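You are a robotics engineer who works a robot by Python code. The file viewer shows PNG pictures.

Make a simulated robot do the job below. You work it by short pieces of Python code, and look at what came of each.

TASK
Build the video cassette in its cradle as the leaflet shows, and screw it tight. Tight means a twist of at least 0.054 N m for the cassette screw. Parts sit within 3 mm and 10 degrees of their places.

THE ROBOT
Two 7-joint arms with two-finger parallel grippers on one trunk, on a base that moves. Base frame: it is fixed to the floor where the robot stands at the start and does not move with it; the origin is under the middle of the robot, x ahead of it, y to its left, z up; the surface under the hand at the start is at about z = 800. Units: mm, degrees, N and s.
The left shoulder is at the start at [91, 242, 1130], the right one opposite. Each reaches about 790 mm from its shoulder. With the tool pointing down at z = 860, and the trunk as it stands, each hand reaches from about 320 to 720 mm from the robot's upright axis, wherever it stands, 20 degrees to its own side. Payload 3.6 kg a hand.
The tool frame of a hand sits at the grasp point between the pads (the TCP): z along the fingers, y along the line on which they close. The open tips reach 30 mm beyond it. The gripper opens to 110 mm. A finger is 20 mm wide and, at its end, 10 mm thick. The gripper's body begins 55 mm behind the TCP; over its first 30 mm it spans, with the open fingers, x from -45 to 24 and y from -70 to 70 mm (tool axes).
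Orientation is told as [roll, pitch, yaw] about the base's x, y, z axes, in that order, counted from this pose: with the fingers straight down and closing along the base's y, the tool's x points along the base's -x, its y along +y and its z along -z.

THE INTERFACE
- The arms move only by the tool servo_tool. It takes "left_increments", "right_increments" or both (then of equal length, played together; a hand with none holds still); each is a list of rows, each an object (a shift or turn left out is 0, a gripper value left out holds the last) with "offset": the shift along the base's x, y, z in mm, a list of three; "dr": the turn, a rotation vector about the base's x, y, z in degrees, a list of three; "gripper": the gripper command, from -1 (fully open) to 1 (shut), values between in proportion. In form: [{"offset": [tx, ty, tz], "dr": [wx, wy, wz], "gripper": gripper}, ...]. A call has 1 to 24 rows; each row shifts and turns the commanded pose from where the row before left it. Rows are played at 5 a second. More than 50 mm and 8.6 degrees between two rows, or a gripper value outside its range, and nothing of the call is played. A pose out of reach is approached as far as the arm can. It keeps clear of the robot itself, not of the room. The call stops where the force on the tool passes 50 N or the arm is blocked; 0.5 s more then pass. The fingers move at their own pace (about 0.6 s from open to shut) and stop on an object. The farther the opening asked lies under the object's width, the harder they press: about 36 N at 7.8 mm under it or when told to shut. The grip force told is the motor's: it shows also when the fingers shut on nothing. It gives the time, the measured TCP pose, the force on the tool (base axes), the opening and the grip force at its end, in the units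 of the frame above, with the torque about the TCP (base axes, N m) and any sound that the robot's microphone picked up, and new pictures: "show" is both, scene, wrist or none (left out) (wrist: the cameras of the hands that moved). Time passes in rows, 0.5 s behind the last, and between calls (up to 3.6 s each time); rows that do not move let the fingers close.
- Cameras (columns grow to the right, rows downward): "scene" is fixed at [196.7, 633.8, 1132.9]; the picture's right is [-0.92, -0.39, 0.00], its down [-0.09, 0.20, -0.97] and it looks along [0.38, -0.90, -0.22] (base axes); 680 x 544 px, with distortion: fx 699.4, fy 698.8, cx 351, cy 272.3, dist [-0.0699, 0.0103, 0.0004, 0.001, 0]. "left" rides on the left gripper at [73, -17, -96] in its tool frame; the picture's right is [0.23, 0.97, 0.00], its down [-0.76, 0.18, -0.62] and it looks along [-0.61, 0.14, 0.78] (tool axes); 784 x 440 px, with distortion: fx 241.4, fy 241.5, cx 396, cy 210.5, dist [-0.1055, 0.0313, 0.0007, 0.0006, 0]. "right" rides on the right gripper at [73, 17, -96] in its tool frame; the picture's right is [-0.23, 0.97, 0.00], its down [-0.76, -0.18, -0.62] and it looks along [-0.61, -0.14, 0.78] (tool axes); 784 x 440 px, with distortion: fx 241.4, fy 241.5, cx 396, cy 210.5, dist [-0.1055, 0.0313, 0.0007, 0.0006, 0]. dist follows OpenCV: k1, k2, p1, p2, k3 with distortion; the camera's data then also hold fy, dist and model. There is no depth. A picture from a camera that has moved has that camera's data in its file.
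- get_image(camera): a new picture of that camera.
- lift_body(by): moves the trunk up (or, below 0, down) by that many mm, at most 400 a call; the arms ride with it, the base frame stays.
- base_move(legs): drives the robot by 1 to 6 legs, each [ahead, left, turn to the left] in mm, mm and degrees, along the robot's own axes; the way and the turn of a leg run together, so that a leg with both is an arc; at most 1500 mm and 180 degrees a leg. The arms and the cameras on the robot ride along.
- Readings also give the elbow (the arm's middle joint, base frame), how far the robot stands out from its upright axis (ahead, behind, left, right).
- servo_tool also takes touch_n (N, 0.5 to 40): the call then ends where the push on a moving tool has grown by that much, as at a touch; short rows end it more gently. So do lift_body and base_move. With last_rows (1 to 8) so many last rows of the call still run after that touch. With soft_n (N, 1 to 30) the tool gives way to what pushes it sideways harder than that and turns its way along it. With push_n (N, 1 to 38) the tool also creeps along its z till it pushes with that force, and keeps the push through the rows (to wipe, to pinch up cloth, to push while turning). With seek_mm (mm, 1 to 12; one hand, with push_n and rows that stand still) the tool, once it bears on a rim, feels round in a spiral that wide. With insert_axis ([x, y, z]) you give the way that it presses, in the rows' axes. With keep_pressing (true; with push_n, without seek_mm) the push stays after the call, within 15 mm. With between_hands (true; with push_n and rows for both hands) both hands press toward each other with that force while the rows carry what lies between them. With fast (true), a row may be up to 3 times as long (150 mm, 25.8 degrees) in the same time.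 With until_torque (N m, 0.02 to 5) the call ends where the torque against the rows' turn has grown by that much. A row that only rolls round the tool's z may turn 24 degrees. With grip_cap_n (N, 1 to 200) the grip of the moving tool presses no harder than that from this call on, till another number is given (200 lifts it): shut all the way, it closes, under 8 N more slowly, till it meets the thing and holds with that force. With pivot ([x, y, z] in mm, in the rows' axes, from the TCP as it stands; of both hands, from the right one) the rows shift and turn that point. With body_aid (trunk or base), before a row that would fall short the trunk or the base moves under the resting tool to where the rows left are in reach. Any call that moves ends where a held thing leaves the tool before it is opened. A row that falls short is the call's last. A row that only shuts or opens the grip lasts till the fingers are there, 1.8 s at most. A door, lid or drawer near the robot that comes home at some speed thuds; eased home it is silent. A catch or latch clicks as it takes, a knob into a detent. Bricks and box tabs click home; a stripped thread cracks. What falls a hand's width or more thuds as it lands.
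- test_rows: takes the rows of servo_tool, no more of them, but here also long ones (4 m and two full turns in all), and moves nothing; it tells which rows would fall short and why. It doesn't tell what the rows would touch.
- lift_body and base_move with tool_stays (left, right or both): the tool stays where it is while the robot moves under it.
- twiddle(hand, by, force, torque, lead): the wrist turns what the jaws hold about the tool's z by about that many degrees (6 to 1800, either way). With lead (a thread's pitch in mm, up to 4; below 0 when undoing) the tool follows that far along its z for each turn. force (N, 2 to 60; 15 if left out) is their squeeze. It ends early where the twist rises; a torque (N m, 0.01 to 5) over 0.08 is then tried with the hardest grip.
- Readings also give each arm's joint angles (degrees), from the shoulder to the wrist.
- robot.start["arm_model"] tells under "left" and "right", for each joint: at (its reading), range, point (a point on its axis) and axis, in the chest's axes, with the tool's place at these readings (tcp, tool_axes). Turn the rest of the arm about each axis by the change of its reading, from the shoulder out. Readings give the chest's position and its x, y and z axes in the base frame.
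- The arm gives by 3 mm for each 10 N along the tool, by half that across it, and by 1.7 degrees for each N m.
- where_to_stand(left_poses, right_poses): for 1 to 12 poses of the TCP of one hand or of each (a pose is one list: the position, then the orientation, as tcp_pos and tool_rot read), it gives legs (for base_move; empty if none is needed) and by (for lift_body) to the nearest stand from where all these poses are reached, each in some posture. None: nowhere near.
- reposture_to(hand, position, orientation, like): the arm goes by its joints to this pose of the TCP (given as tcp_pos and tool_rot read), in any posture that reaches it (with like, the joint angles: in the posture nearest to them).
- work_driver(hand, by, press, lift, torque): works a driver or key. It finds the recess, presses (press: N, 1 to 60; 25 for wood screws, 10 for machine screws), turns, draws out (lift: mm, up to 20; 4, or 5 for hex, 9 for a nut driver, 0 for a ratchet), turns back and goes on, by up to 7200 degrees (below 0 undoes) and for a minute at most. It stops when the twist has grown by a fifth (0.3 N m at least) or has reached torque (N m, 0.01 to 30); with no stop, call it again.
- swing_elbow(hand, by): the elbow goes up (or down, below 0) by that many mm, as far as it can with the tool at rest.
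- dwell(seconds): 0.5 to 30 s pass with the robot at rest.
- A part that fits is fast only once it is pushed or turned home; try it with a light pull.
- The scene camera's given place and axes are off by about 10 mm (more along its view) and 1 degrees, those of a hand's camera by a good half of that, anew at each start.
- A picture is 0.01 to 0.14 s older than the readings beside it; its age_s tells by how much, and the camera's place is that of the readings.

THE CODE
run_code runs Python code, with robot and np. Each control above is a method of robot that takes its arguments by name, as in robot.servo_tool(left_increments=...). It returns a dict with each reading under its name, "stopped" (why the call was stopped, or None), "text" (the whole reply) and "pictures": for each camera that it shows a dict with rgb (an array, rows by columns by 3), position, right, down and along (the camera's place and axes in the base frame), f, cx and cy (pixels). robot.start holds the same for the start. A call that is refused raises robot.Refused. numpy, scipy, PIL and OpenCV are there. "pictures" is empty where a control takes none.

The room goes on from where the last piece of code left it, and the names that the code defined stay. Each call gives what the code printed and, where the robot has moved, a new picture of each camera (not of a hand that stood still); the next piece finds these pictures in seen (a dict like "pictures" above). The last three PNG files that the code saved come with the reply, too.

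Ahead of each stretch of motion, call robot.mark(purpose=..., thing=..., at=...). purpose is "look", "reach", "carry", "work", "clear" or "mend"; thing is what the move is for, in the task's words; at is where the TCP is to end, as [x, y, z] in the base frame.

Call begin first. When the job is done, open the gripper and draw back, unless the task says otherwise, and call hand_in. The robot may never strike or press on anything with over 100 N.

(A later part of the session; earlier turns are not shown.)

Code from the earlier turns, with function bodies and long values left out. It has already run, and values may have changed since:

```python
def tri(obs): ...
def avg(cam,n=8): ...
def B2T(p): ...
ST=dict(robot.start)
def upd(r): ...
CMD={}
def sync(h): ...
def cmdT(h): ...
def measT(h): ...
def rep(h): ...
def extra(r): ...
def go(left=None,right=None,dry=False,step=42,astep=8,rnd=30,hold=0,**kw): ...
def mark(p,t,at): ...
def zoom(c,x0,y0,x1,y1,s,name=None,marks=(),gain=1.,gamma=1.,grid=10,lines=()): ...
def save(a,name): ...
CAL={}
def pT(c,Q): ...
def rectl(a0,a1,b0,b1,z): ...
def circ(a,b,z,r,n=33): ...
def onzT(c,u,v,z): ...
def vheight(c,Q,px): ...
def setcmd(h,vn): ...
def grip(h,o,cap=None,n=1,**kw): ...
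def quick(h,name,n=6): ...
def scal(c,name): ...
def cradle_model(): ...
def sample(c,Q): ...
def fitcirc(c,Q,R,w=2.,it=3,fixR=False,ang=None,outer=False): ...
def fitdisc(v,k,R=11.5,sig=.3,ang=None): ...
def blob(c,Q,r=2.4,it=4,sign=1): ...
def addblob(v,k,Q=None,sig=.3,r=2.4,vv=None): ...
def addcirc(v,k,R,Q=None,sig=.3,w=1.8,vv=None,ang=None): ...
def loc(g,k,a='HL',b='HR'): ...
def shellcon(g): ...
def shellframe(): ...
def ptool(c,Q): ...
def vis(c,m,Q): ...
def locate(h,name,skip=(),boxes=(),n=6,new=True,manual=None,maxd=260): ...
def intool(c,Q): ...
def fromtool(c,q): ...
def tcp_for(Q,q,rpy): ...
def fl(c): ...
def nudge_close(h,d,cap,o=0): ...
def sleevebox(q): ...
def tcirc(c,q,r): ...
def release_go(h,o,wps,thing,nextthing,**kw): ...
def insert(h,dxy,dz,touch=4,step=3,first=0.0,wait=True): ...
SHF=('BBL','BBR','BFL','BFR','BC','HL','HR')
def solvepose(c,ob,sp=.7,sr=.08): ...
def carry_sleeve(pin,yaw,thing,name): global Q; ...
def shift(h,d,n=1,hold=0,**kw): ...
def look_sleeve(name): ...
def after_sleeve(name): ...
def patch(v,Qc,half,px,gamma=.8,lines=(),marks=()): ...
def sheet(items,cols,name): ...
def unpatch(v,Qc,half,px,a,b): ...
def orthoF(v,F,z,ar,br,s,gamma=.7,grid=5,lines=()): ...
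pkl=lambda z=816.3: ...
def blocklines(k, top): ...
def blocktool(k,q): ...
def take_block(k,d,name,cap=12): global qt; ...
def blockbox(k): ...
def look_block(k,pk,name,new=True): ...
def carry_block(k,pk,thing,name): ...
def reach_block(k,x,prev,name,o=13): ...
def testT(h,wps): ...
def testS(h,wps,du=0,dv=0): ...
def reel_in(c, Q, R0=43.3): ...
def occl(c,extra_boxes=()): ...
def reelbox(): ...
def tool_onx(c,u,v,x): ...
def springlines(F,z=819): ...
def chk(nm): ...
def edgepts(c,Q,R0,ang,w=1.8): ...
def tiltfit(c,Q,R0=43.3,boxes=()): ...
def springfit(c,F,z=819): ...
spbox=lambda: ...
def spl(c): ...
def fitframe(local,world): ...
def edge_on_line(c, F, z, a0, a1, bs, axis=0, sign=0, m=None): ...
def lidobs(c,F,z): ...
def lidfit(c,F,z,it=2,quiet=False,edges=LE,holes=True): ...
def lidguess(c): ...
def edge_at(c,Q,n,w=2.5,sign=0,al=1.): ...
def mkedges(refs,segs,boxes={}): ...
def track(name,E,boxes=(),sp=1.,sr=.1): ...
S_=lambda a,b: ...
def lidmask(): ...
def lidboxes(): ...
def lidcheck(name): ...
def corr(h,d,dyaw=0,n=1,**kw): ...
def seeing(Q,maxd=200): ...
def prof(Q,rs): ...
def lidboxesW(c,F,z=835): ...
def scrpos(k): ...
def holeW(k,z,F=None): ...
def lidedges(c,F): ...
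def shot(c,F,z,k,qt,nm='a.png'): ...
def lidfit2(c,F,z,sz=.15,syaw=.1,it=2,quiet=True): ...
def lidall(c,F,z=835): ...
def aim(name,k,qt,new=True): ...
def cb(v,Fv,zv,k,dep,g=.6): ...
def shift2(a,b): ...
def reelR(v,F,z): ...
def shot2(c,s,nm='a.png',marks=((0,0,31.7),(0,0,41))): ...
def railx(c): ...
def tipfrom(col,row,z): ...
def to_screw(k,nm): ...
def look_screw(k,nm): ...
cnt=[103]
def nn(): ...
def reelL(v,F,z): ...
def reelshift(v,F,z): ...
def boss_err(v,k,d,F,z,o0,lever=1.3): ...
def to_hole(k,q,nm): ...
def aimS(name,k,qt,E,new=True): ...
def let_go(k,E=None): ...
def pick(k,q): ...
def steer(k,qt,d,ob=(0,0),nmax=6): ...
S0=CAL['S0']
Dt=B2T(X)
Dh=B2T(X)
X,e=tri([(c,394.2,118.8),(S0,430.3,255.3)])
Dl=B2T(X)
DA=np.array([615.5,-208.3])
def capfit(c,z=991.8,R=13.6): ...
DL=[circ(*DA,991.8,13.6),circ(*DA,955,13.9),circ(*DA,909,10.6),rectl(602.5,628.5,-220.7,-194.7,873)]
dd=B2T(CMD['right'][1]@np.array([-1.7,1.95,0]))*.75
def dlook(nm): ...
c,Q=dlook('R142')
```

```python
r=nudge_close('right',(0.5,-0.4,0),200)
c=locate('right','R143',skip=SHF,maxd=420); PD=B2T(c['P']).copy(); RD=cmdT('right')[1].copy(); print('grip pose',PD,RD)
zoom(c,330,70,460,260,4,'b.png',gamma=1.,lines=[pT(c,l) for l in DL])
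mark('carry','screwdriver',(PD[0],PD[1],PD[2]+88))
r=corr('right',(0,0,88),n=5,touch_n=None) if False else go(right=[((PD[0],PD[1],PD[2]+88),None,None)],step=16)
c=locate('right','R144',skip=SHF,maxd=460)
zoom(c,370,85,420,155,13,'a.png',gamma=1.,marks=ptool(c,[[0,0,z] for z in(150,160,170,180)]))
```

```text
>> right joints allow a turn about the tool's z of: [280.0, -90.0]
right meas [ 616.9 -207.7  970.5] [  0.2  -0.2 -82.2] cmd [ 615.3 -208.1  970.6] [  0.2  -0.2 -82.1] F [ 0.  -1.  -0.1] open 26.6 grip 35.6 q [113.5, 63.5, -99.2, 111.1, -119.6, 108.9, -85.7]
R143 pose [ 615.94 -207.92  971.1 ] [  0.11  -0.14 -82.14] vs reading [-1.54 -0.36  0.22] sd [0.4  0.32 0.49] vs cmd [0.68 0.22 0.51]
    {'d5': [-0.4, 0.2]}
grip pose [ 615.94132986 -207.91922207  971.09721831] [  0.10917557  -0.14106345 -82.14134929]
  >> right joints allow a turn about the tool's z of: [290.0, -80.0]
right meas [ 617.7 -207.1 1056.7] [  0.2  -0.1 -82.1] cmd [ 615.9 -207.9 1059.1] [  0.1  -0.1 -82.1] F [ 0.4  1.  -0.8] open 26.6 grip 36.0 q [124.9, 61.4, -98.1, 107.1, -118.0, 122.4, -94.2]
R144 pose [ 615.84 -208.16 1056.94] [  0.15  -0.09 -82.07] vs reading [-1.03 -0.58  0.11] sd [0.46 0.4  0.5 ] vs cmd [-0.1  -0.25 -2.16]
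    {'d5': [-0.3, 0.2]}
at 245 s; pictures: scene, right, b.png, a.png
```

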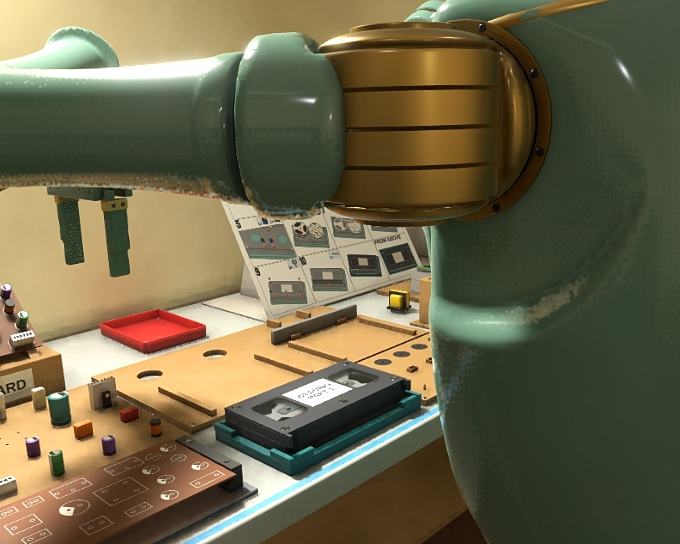

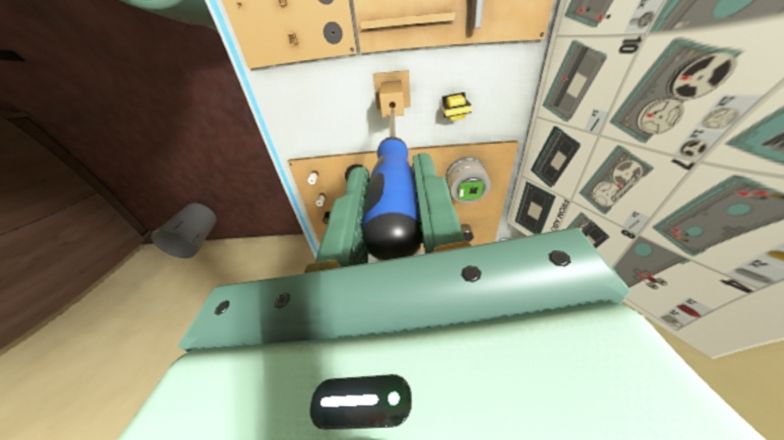

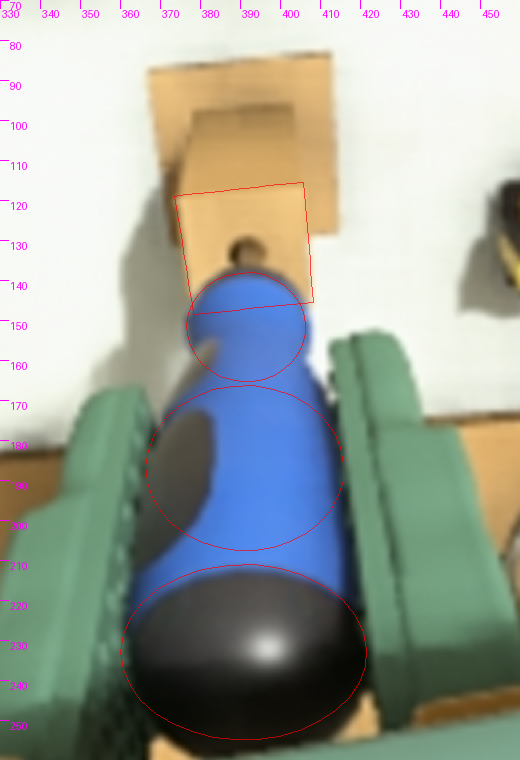

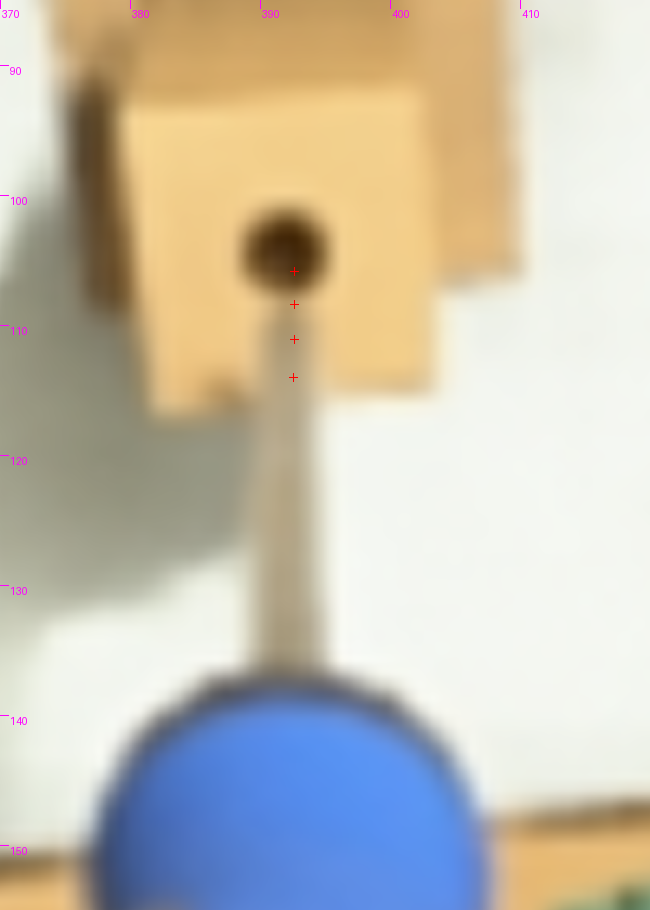

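```python
DH=onzT(c,392,104.4,873); print('post hole',DH.round(2))
qd=np.array([0,-.4,170.])
rp=(0,0,-85); P=tcp_for(holeW('BR',847),qd,rp); mark('carry','screwdriver',P)
go(right=[((PD[0]-10,PD[1]+25,1060),None,None),((P[0],P[1]-15,1045),rp,None),(P,rp,None)],step=34,rnd=25)
c,F,z,d=aim('R145','BR',qd)
s=scal(avg('scene',16),'S30')
def dshot(c,s,F,z,k,nm='a.png'):
    H=holeW(k,z+2,F); a=zoom(c,377,90,407,130,22,None,gamma=.7,grid=2,marks=ptool(c,[qd]),lines=[(pT(c,circ(*H,3.8)),(0,255,0,150))]); u,v=pT(s,H)[0]
    b=zoom(s,u-16,v-30,u+16,v+10,22,None,gamma=.7,grid=2,marks=pT(s,[fromtool(c,qd),fromtool(c,qd-[0,0,20]),H])); save(np.hstack([a[:879],b[:879]]),nm)
dshot(c,s,F,z,'BR')
```

```text
post hole [ 615.66 -207.76  873.  ]
  >> right joints allow a turn about the tool's z of: [240.0, -140.0]
right meas [ 539.2   79.3 1020.5] [ -0.3   0.  -85. ] cmd [ 537.9   78.5 1017. ] [  0.   0. -85.] F [-0.3  0.6 -0.6] open 26.6 grip 36.4 q [111.5, 19.5, -85.5, 113.3, -115.7, 114.4, -38.3]
R145 pose [ 539.82   79.02 1019.91] [-2.500e-01  4.000e-02 -8.498e+01] vs reading [ 0.06  0.07 -0.26] [-0.01 -0.01 -0.01] n 14 res 0.41
lid [501.32 163.11  -1.09 835.03] n 23 res 0.1
    BR tip to hole [-1.26 -1.03] tip over lid top 14.89
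at 248 s; pictures: scene, right, a.png
```

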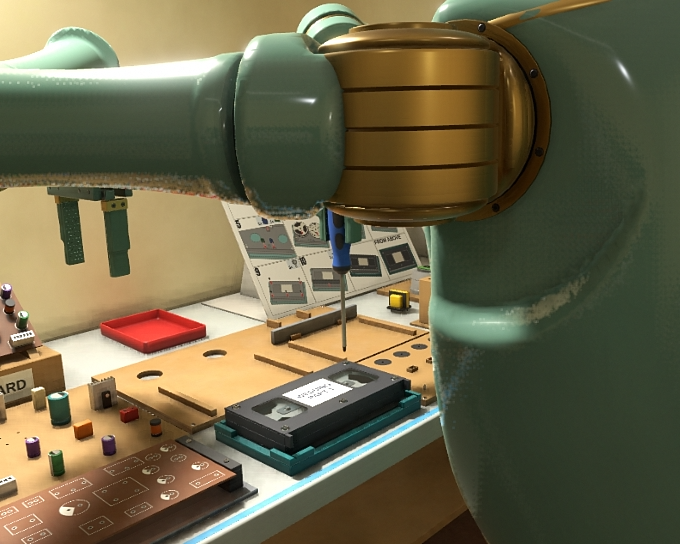

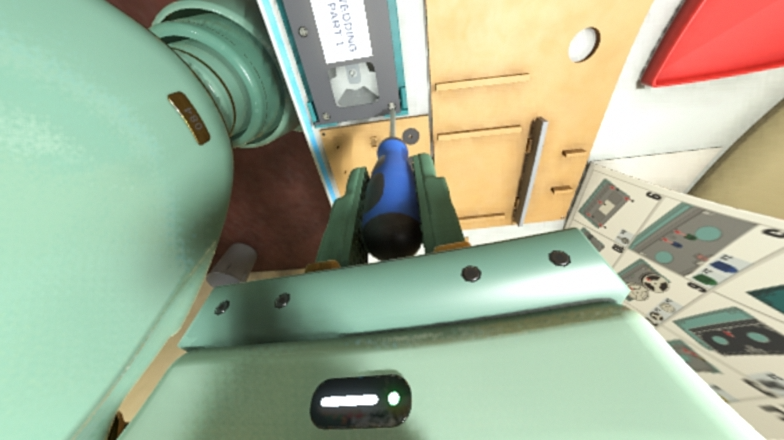

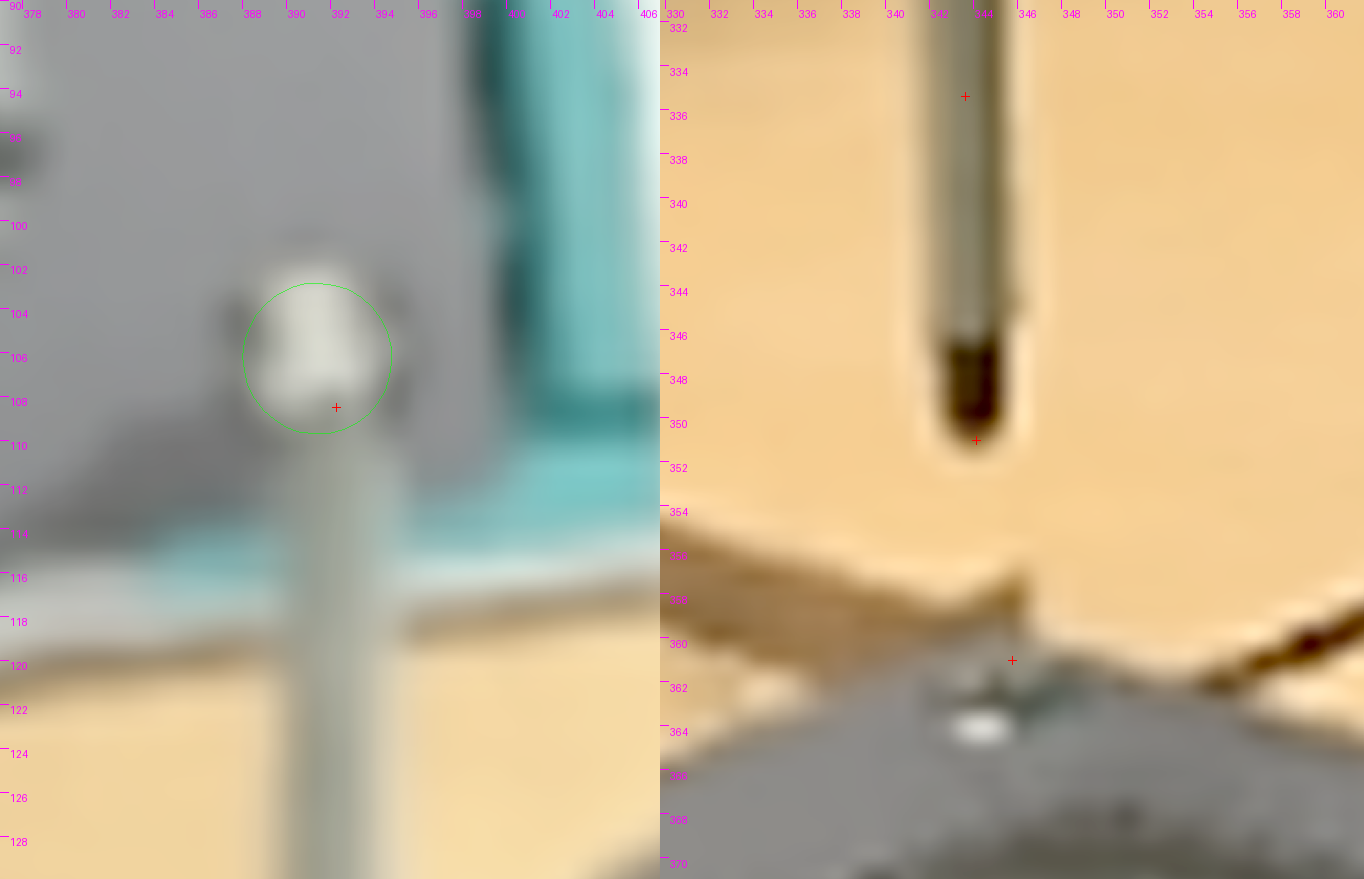

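```python
qd=np.array([0,-.4,170.3])
def over_screw(k,d,hgt=8):
    for i in range(3):
        if np.linalg.norm(d[:2])<1.1 and 5.8<-d[2]<11: return d
        corr('right',(d[0]*.8,d[1]*.8,d[2]+hgt),n=2 if abs(d[2]+hgt)>4 else 1); c,F,z,d=aim(nn(),k,qd)
    return d
cnt[0]=150
P=B2T(c['P'])+d+[0,0,8]; mark('reach','screw',P)
d=over_screw('BR',d); print(d)
if np.linalg.norm(d[:2])<1.3:
    mark('work','screw',P-[0,0,9])
    r=upd(robot.work_driver(hand='right',by=2500,press=11,lift=4,torque=0.08)); print(r['text']); sync('right'); rep('right')
```

```text
right meas [ 539.2   77.9 1010.6] [ -0.3   0.  -85. ] cmd [ 538.8   78.2 1013. ] [ -0.3   0.  -85. ] F [ 0.4  0.  -0.9] open 26.6 grip 35.9 q [110.6, 19.9, -86.0, 114.1, -116.4, 113.7, -37.6]
R151 pose [ 538.98   77.28 1010.74] [-3.000e-01 -1.000e-02 -8.497e+01] vs reading [-0.22 -0.56 -0.06] [-0.04  0.02 -0.03] n 14 res 0.16
lid [501.6  163.12  -1.17 834.94] n 24 res 0.1
    BR tip to hole [-0.12  0.84] tip over lid top 5.51
right meas [ 539.4   78.3 1014. ] [ -0.3   0.  -85. ] cmd [ 538.9   78.  1013.2] [ -0.3  -0.  -85. ] F [ 0.6 -0.2 -0.6] open 26.6 grip 36.0 q [110.9, 19.7, -85.8, 113.8, -116.1, 113.9, -37.8]
R152 pose [ 539.2    78.06 1014.16] [-3.200e-01  4.000e-02 -8.496e+01] vs reading [-0.79 -0.18 -0.11] [-0.    0.05  0.  ] n 13 res 0.26
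lid [501.64 162.73  -1.02 835.04] n 23 res 0.13
    BR tip to hole [-0.01 -0.38] tip over lid top 8.82
[-5.48523165e-03 -3.81963481e-01 -8.82018733e+00]
time: 311.7
left_tcp_pos: [781.6, 48.0, 999.7]
left_tool_rot: [0.1, -0.2, -108.5]
left_ft_force: [-0.2, 0.2, 1.2]
left_mean force: [0.04, -0.03, 0.02]
left_torque: [-0.02, 0.0, -0.05]
left_opening: 94.3
left_finger_force: 0.1
left_joint angles: [101.4, 30.6, -78.9, 79.7, 132.2, -125.5, 2.9]
left_elbow: [645.5, 295.5, 1136.1]
right_tcp_pos: [534.6, -94.7, 1003.3]
right_tool_rot: [-0.8, 1.0, 5.7]
right_ft_force: [0.4, -0.7, -0.5]
right_mean force: [-0.02, -0.08, 2.95]
right_torque: [-0.02, 0.0, 0.03]
right_opening: 26.7
right_finger_force: 36.7
right_joint angles: [123.1, 18.6, -100.0, 114.1, -100.8, 96.4, -141.2]
right_elbow: [431.0, -357.4, 1241.0]
trunk travel left (down, up): [-248.0, 515.0]
robot x, y, heading: [175.9, 60.0, -18.5]
stands out: [645.0, 281.0, 448.0, 371.0]
chest position: [240.5, 36.5, 1134.9]
chest axes: [[0.9304, -0.3077, -0.1991], [0.3139, 0.9494, -0.0004], [0.1891, -0.0621, 0.98]]
turned: 0.0
stopped: the bit has found no recess
right meas [ 537.3   77.9 1003.3] [-0.8  1.  24. ] cmd [ 537.3   77.9 1003.3] [-0.8  1.  24. ] F [ 0.6 -0.5 -0.5] open 26.7 grip 36.7 q [123.1, 18.6, -100.0, 114.1, -100.8, 96.4, -141.2]
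at 312 s; pictures: scene, right
```

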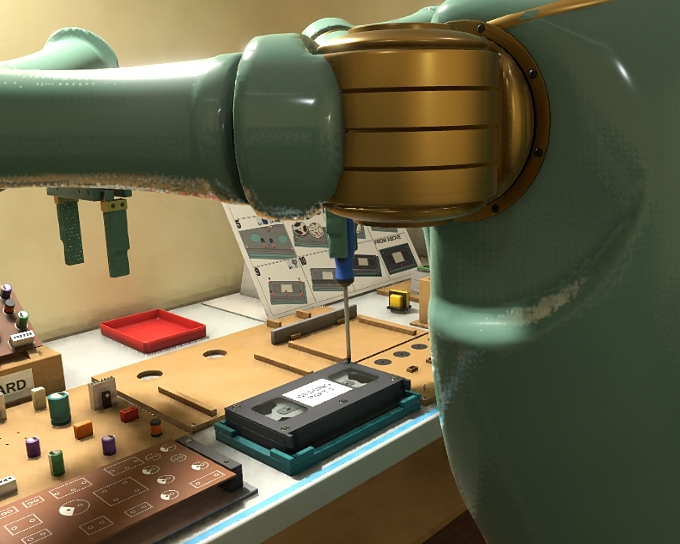

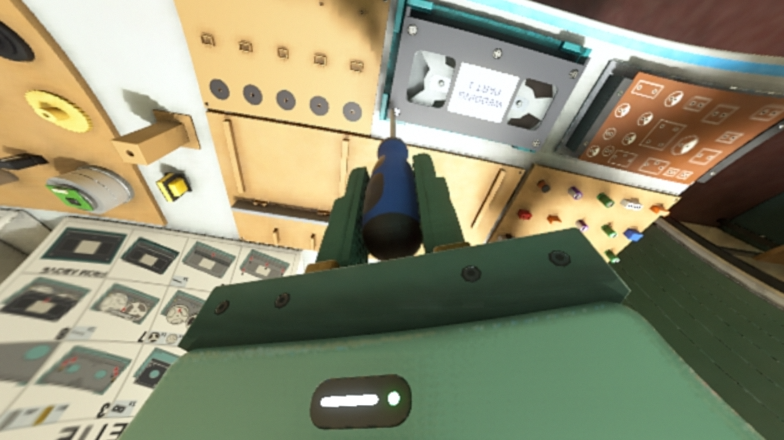

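```python
c,F,z,d=aim('R153','BR',qd)
s=scal(avg('scene',20),'S31'); print(fromtool(c,qd).round(1),holeW('BR',z,F).round(1))
H=holeW('BR',z+2,F); a=zoom(c,377,95,412,135,22,None,gamma=.7,grid=2,marks=ptool(c,[qd]),lines=[(pT(c,circ(*H,3.8)),(0,255,0,150))]); u,v=pT(s,H)[0]
b=zoom(s,u-16,v-26,u+16,v+14,22,None,gamma=.7,grid=2,marks=pT(s,[fromtool(c,qd),fromtool(c,qd-[0,0,20]),H])); save(np.hstack([a[:879],b[:879]]),'a.png')
save(np.hstack([zoom(CAL[v],350,95,435,265,5,None,gamma=.7) for v in('R152','R153')]),'b.png')
save(np.hstack([zoom(CAL[v],325,225,370,375,6,None,gamma=.7) for v in('S30','S31')]),'c.png')
```

```text
R153 pose [ 537.64   77.93 1003.85] [-0.75  1.   23.92] vs reading [ 0.11 -0.09 -0.41] [-0.03 -0.   -0.02] n 13 res 0.27
lid [502.09 163.64  -1.11 834.96] n 57 res 0.16
    BR tip to hole [2.15 4.21] tip over lid top -1.36
[536.   74.3 833.6] [538.1  78.5 835. ]
at 312 s; pictures: a.png, b.png, c.png
```

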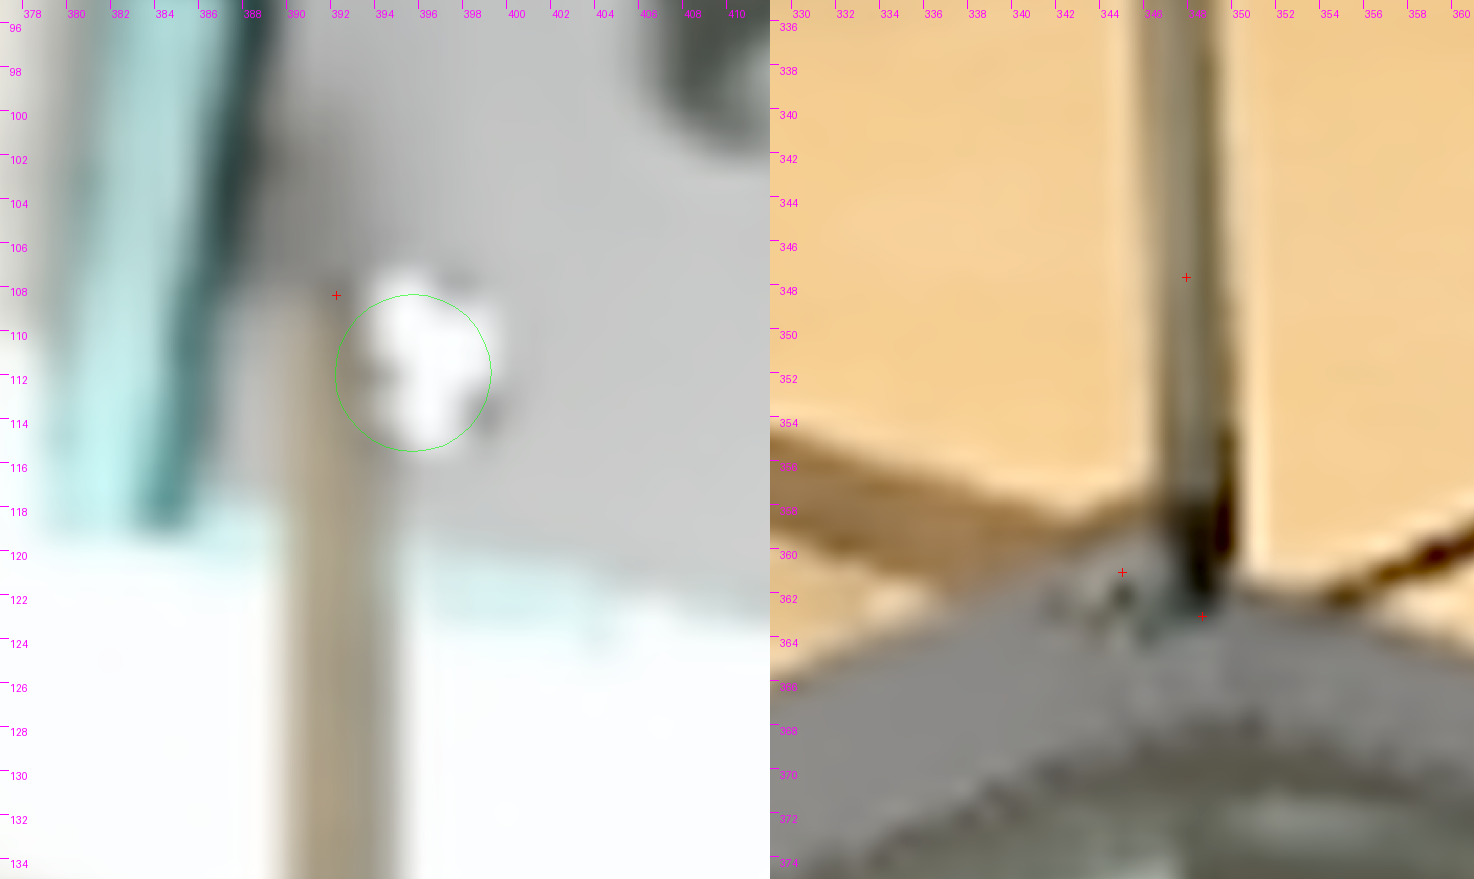

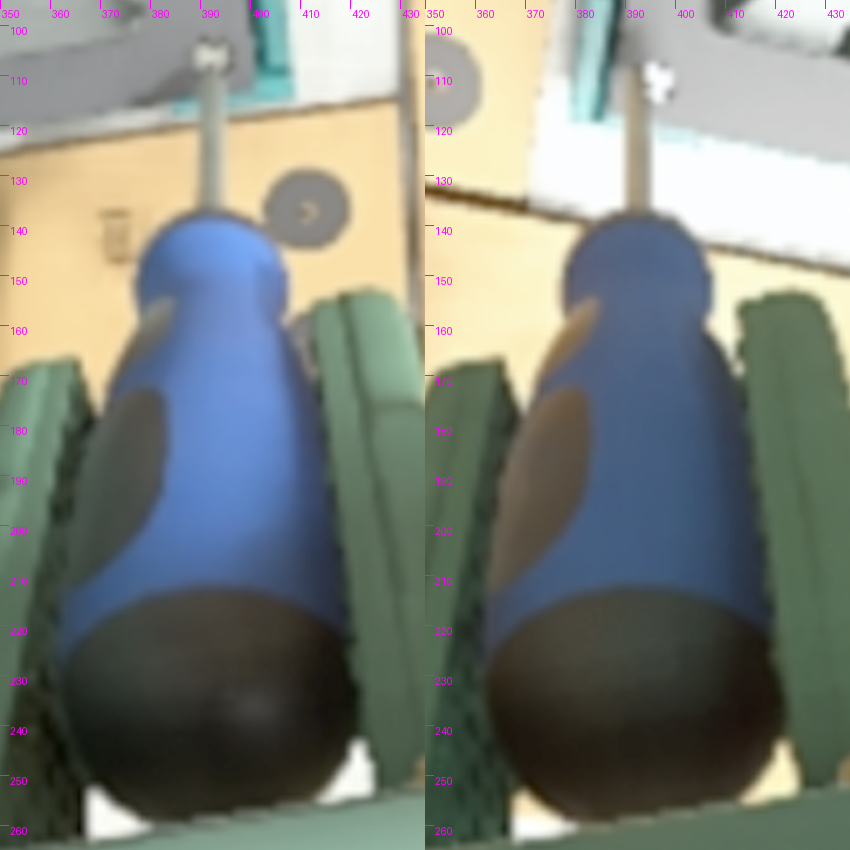

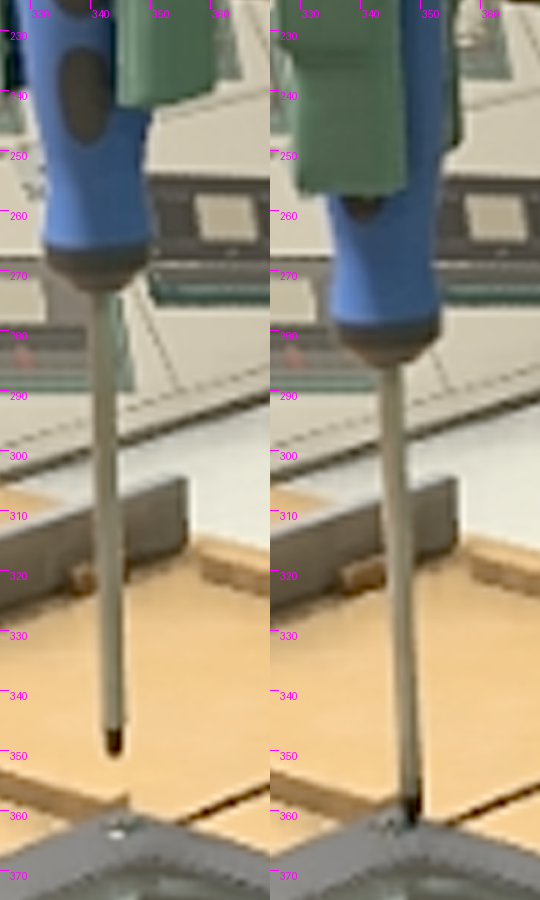

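```python
qd=np.array([0,-.4,169.8]); LF=F
rp=(0,0,36); P=tcp_for(holeW('BR',z+5,F),qd,rp); p0=B2T(c['P']); mark('mend','screw',P)
go(right=[((p0[0],p0[1],p0[2]+7),None,None),(P,rp,None)],step=8,astep=6,rnd=2)
def dshot(c,F,z,k,nm='a.png',hz=2):
    s=scal(avg('scene',12),'S31')
    H=holeW(k,z+hz,F); a=zoom(c,377,95,407,125,22,None,gamma=.8,grid=2,marks=ptool(c,[qd]),lines=[(pT(c,circ(*H,3.8)),(0,255,0,150))]); u,v=pT(s,H)[0]
    b=zoom(s,u-15,v-20,u+15,v+10,22,None,gamma=.7,grid=2,marks=pT(s,[fromtool(c,qd),H])); save(np.hstack([a[:659],b[:659]]),nm)
c,F,z,d=aim(nn(),'BR',qd); dshot(c,F,z,'BR')
```

```text
>> right joints allow a turn about the tool's z of: [360.0, -20.0]
right meas [ 537.4   80.2 1010.1] [ 0.  -0.5 35.8] cmd [ 537.9   78.8 1009.8] [ 0.  0. 36.] F [-0.9 -0.8 -0.9] open 26.7 grip 36.2 q [123.9, 19.2, -99.7, 114.9, -100.4, 95.0, -152.2]
R153 pose [ 536.56   79.27 1009.6 ] [ 0.   -0.38 35.81] vs reading [-0.44 -0.41 -0.46] [-0.04  0.04  0.02] n 10 res 0.13
lid [501.77 164.12  -1.1  834.95] n 57 res 0.15
    BR tip to hole [ 0.14 -0.59] tip over lid top 4.86
at 313 s; pictures: scene, right, a.png
```

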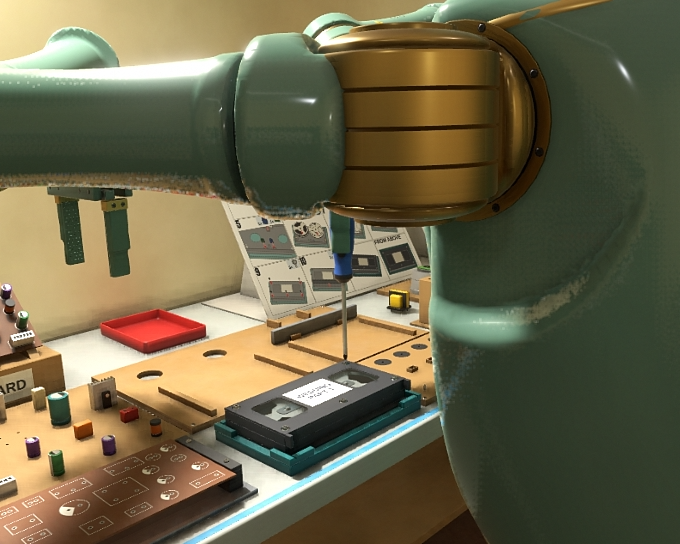

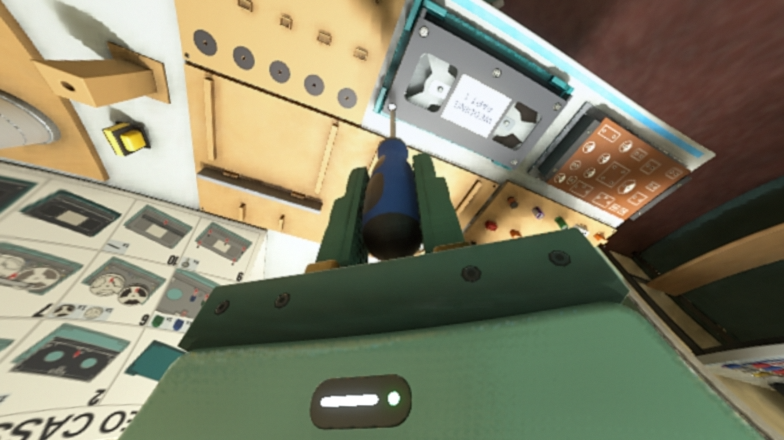

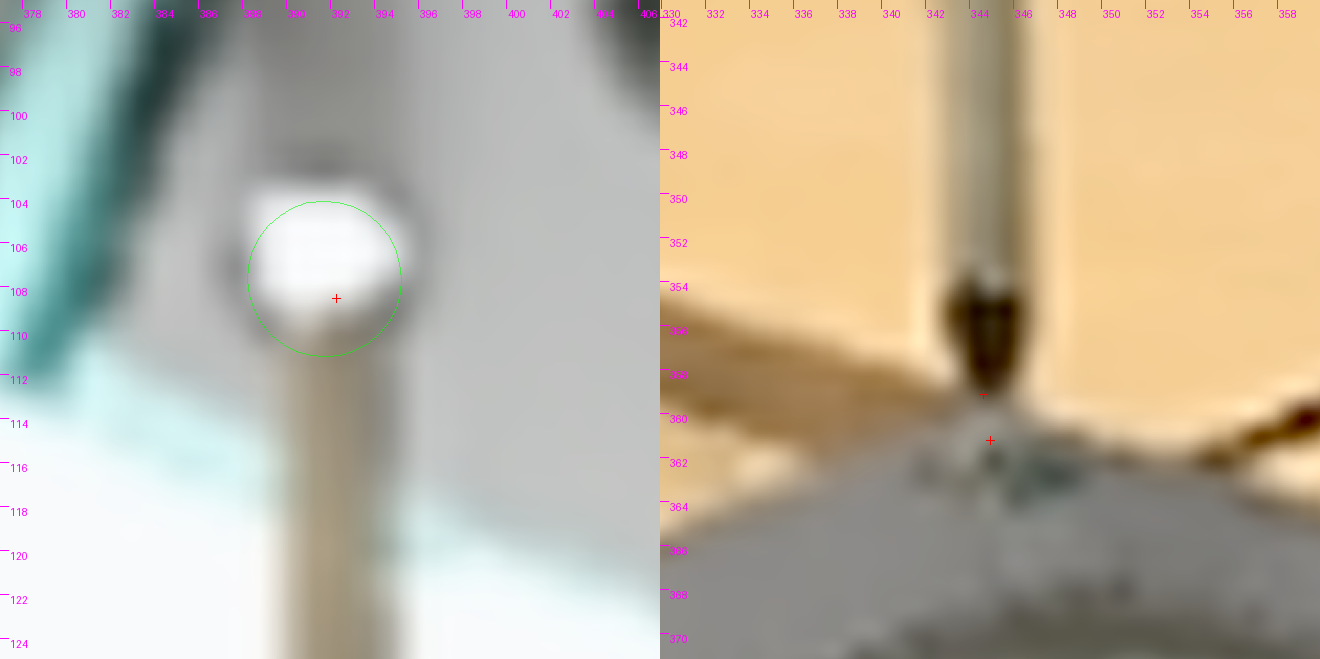

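```python
mark('work','screw',P-[0,0,5])
r=shift('right',(0.1,-0.4,-1.0),n=1,hold=6,push_n=5); extra(r)
c,F,z,d=aim(nn(),'BR',qd); dshot(c,F,z,'BR'); print(ST['right_torque'],ST.get('right_mean force'))
```

```text
right meas [ 536.4   78.3 1006. ] [ 0.  -0.6 35.8] cmd [ 536.7   78.9 1008.6] [ 0.  -0.4 35.8] F [-0.  -0.9  3.7] open 26.7 grip 36.0 q [123.5, 19.4, -100.0, 115.2, -100.8, 94.6, -151.7]
  >> right joints allow a turn about the tool's z of: [360.0, -20.0]
R154 pose [ 536.75   77.81 1005.9 ] [ 0.04 -0.51 35.78] vs reading [-0.15 -0.14 -0.12] [-0.01  0.01 -0.  ] n 8 res 0.08
lid [501.85 163.48  -1.03 834.9 ] n 56 res 0.15
    BR tip to hole [-0.13 -0.05] tip over lid top 1.21
[0.01, -0.02, 0.04] [-0.04, 0.07, 3.45]
at 315 s; pictures: scene, right, a.png
```

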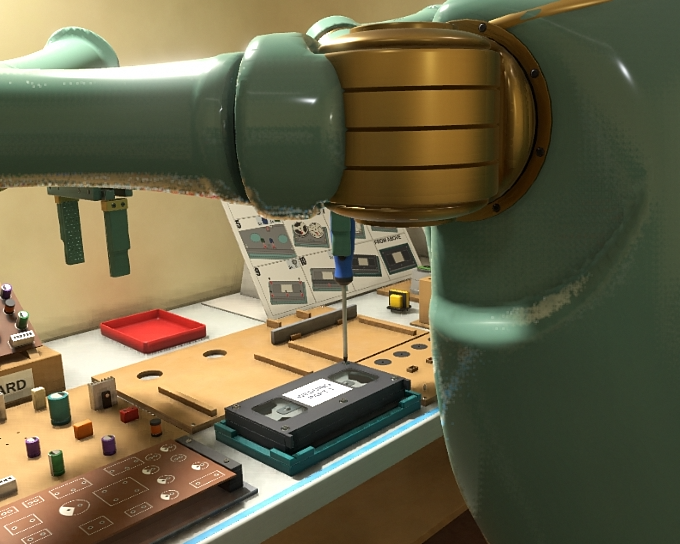

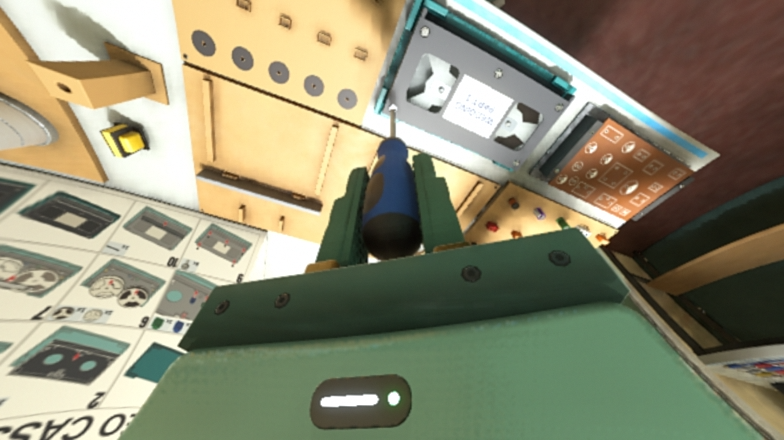

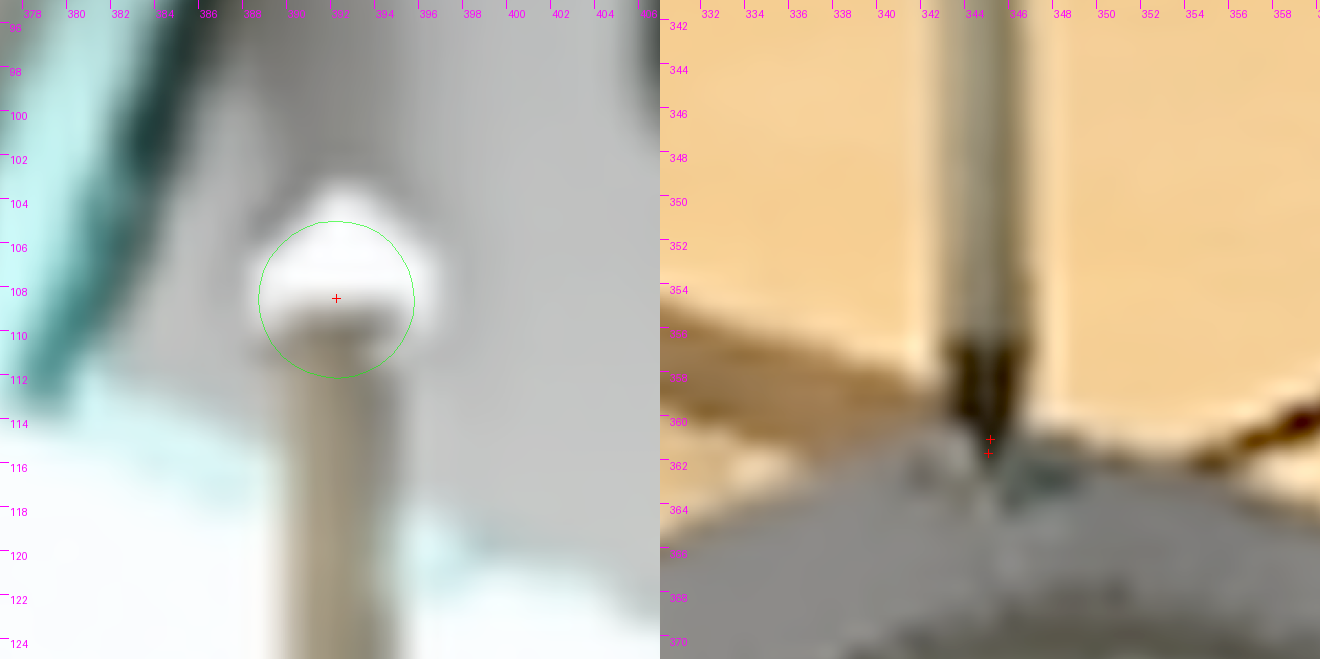

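```python
def ftavg(n=30):
    A=[]
    for i in range(n):
        r=robot.get_image(camera='right')
        if 'right_torque' not in r: print(r.keys()); return
        A.append(list(r['right_ft_force'])+list(r['right_torque']))
    A=np.array(A); return A.mean(0),A.std(0),r['time']
print(ftavg(20))
```

```text
dict_keys(['stopped', 'text', 'taken', 'pictures'])
None
at 315 s; pictures: none, as the robot has not moved
```

```python
def turn(deg,step=12,push=10,tq=0.07):
    n=int(round(abs(deg)/step)); rows=[{'dr':[0,0,float(-deg/n)]}]*n; kw={}
    if tq: kw['until_torque']=tq
    y0=ST['right_joint angles'][6]; t0=ST['time']
    r=upd(robot.servo_tool(right_increments=rows,push_n=push,**kw)); extra(r)
    if r['stopped']: print('STOPPED',r['stopped'])
    sync('right'); p,rr=measT('right')
    print('J7',y0,'->',ST['right_joint angles'][6],'dt',round(ST['time']-t0,1),'pose',p.round(1),rr.round(1),'F',B2T(ST['right_ft_force']).round(1),'T',ST['right_torque']); return r
r=turn(120)
c,F,z,d=aim(nn(),'BR',qd); dshot(c,F,z,'BR')
```

```text
>> right joints allow a turn about the tool's z of: [240.0, -140.0]
J7 -151.7 -> -34.2 dt 2.5 pose [ 536.7   79.8 1005.5] [  0.1  -0.6 -84.1] F [ 0.2 -0.8 10.7] T [0.0, 0.01, 0.01]
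R155 pose [ 537.14   79.46 1005.33] [  0.13  -0.56 -84.07] vs reading [ 0.19  0.09 -0.27] [-0.01 -0.02 -0.02] n 14 res 0.17
lid [501.37 163.1   -1.05 834.96] n 24 res 0.08
    BR tip to hole [0.21 0.22] tip over lid top 0.58
at 317 s; pictures: scene, right, a.png
```

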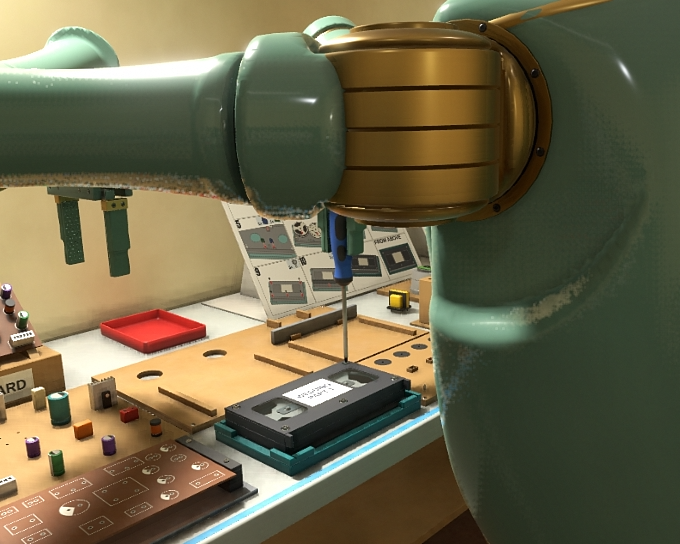

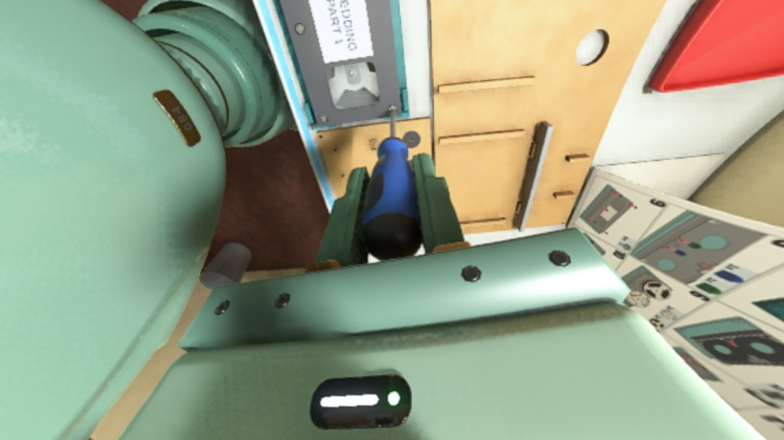

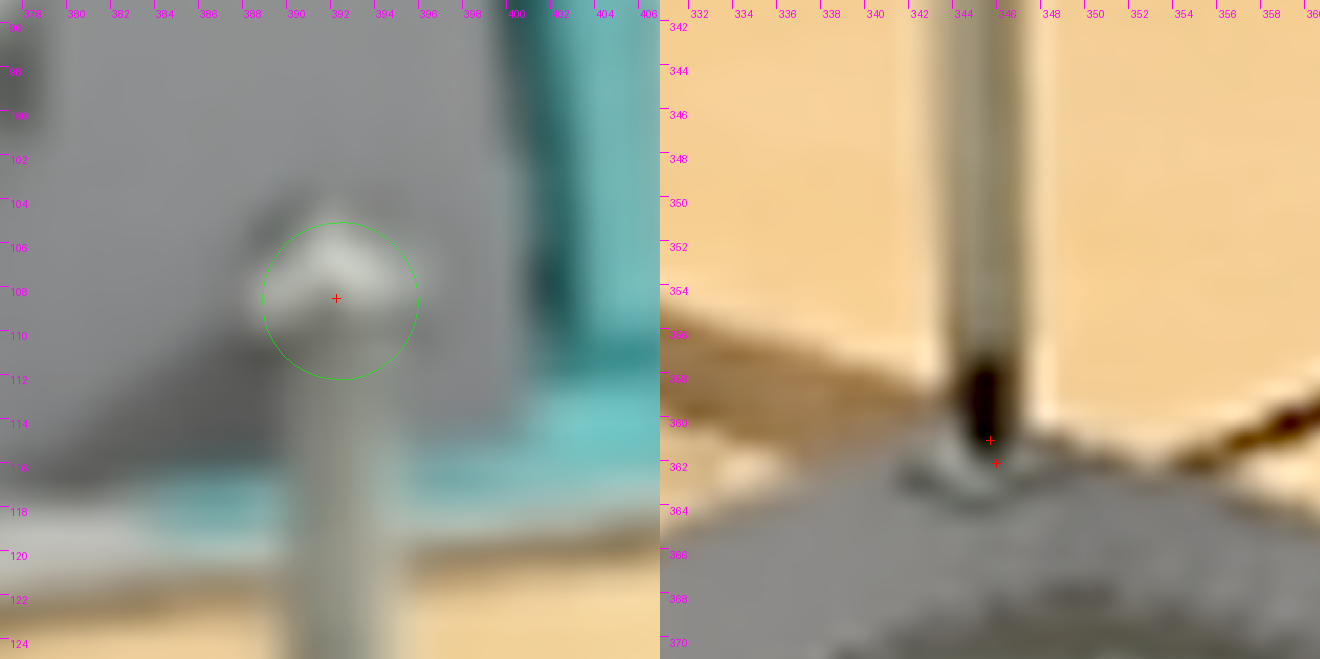

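```python
import inspect
rep('right'); print(ST['right_torque'], ST["right joints allow a turn about the tool's z of"])
c,F,z,d=aim(nn(),'BR',qd); dshot(c,F,z,'BR',hz=1)
print(ST['text'])
```

```text
right meas [ 536.7   79.8 1005.5] [  0.1  -0.6 -84.1] cmd [ 537.1   79.5 1005.3] [  0.1  -0.6 -84.1] F [ 0.2 -0.8 10.7] open 26.7 grip 35.6 q [117.4, 19.2, -94.0, 114.3, -108.1, 103.4, -34.2]
[0.0, 0.01, 0.01] [240.0, -140.0]
R156 pose [ 537.13   79.46 1005.34] [  0.13  -0.56 -84.07] vs reading [ 0.18  0.09 -0.26] [-0.01 -0.02 -0.02] n 14 res 0.17
lid [501.35 163.04  -1.04 834.96] n 24 res 0.08
    BR tip to hole [0.23 0.16] tip over lid top 0.6
time: 317.0
left_tcp_pos: [781.0, 48.0, 1000.2]
left_tool_rot: [0.1, -0.2, -108.5]
left_ft_force: [0.5, 0.7, 0.2]
left_torque: [0.0, 0.01, -0.01]
left_opening: 94.3
left_finger_force: 0.1
left_joint angles: [101.4, 30.6, -78.9, 79.7, 132.2, -125.5, 2.9]
left_elbow: [645.5, 295.5, 1136.1]
right_tcp_pos: [534.6, -92.7, 1005.5]
right_tool_rot: [0.1, -0.6, -102.4]
right_ft_force: [-0.1, -0.8, 10.7]
right_torque: [0.0, 0.01, 0.01]
right_opening: 26.7
right_finger_force: 35.6
right_joint angles: [117.4, 19.2, -94.0, 114.3, -108.1, 103.4, -34.2]
right_elbow: [435.5, -363.4, 1212.1]
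right joints allow a turn about the tool's z of: [240.0, -140.0]
trunk travel left (down, up): [-248.0, 515.0]
robot x, y, heading: [175.9, 59.9, -18.5]
stands out: [645.0, 281.0, 448.0, 371.0]
chest position: [239.7, 36.5, 1135.1]
chest axes: [[0.9305, -0.3079, -0.1982], [0.3141, 0.9494, -0.0003], [0.1883, -0.062, 0.9802]]
at 317 s; pictures: a.png
```

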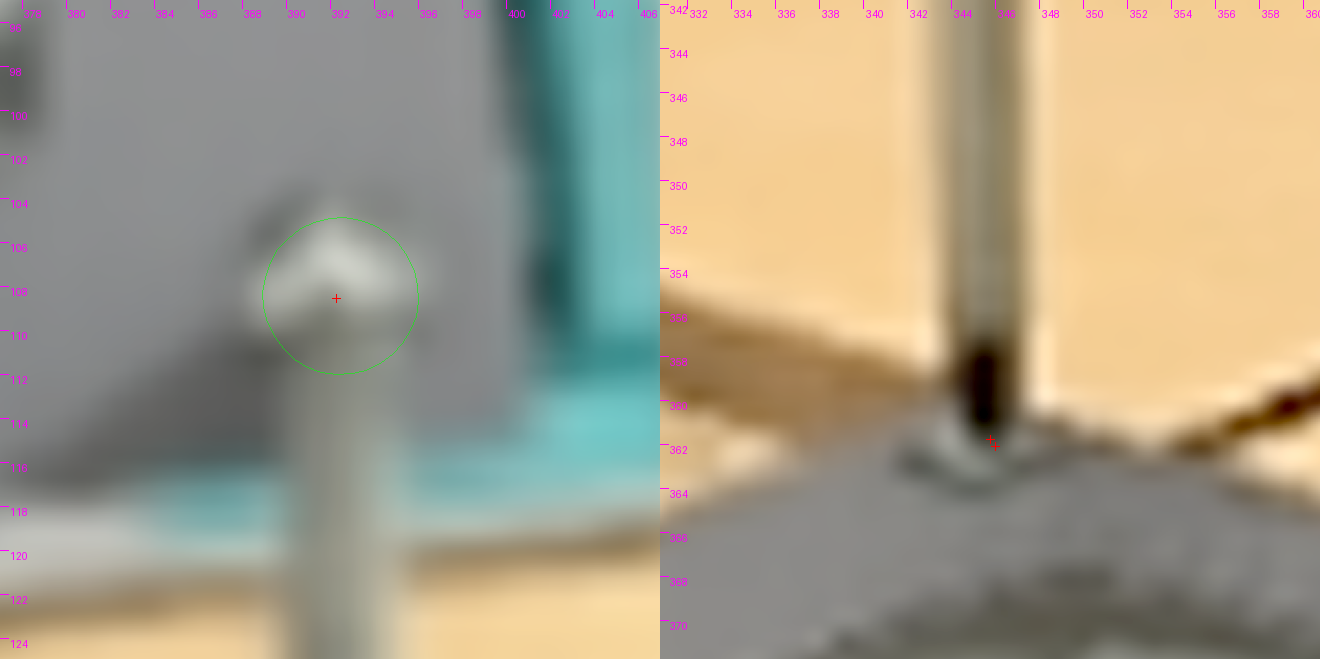

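```python
from scipy.spatial.transform import Rotation as Rot
def toolz():
    R=Rot.from_euler('xyz',ST['right_tool_rot'],degrees=True).as_matrix()@np.diag([-1,1,-1]); return R[:,2]
print(toolz())
def turn(deg,step=12,push=10,tq=0.07,hold=0):
    n=int(round(abs(deg)/step)); a=toolz(); rows=[{'dr':[float(x) for x in a*deg/n]}]*n+[{}]*hold; kw={}
    if tq: kw['until_torque']=tq
    y0=ST['right_joint angles'][6]; t0=ST['time']
    r=upd(robot.servo_tool(right_increments=rows,push_n=push,**kw)); extra(r)
    if r['stopped']: print('STOPPED',r['stopped'])
    sync('right'); p,rr=measT('right')
    print('J7',y0,'->',ST['right_joint angles'][6],'dt',round(ST['time']-t0,1),'pose',p.round(1),rr.round(1),'F',B2T(ST['right_ft_force']).round(1),'T',ST['right_torque'],ST["right joints allow a turn about the tool's z of"]); return r
mark('work','cassette screw',(537,79.5,1004.5))
r=turn(228,12,10,0.06)
print(r['text'])
```

```text
[-5.44044732e-04 -1.06022693e-02 -9.99943646e-01]
  >> right joints allow a turn about the tool's z of: [10.0, -360.0]
J7 -34.2 -> 173.6 dt 4.3 pose [ 536.1   79.6 1003.1] [-0.9  0.9 47.9] F [-0.8 -1.3  8.9] T [-0.05, 0.07, 0.01] [10.0, -360.0]
time: 321.3
left_tcp_pos: [781.0, 47.7, 1000.3]
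left_tool_rot: [0.1, -0.2, -108.5]
left_ft_force: [-1.5, 0.7, 0.3]
left_torque: [0.0, -0.01, 0.03]
left_opening: 94.3
left_finger_force: 0.1
left_joint angles: [101.4, 30.6, -78.9, 79.7, 132.2, -125.5, 2.9]
left_elbow: [645.5, 295.5, 1136.1]
right_tcp_pos: [534.0, -92.8, 1003.1]
right_tool_rot: [-0.9, 0.9, 29.6]
right_ft_force: [-1.2, -1.0, 8.9]
right_torque: [-0.05, 0.07, 0.01]
right_opening: 26.6
right_finger_force: 36.4
right_joint angles: [93.7, 15.9, -70.4, 114.3, -145.4, 142.4, 173.6]
right_elbow: [457.5, -351.0, 1097.9]
right joints allow a turn about the tool's z of: [10.0, -360.0]
trunk travel left (down, up): [-248.0, 515.0]
robot x, y, heading: [175.9, 59.9, -18.5]
stands out: [645.0, 281.0, 448.0, 364.0]
chest position: [239.7, 36.3, 1135.1]
chest axes: [[0.9305, -0.3079, -0.1983], [0.3141, 0.9494, -0.0001], [0.1883, -0.0622, 0.9801]]
at 321 s; pictures: scene, right
```

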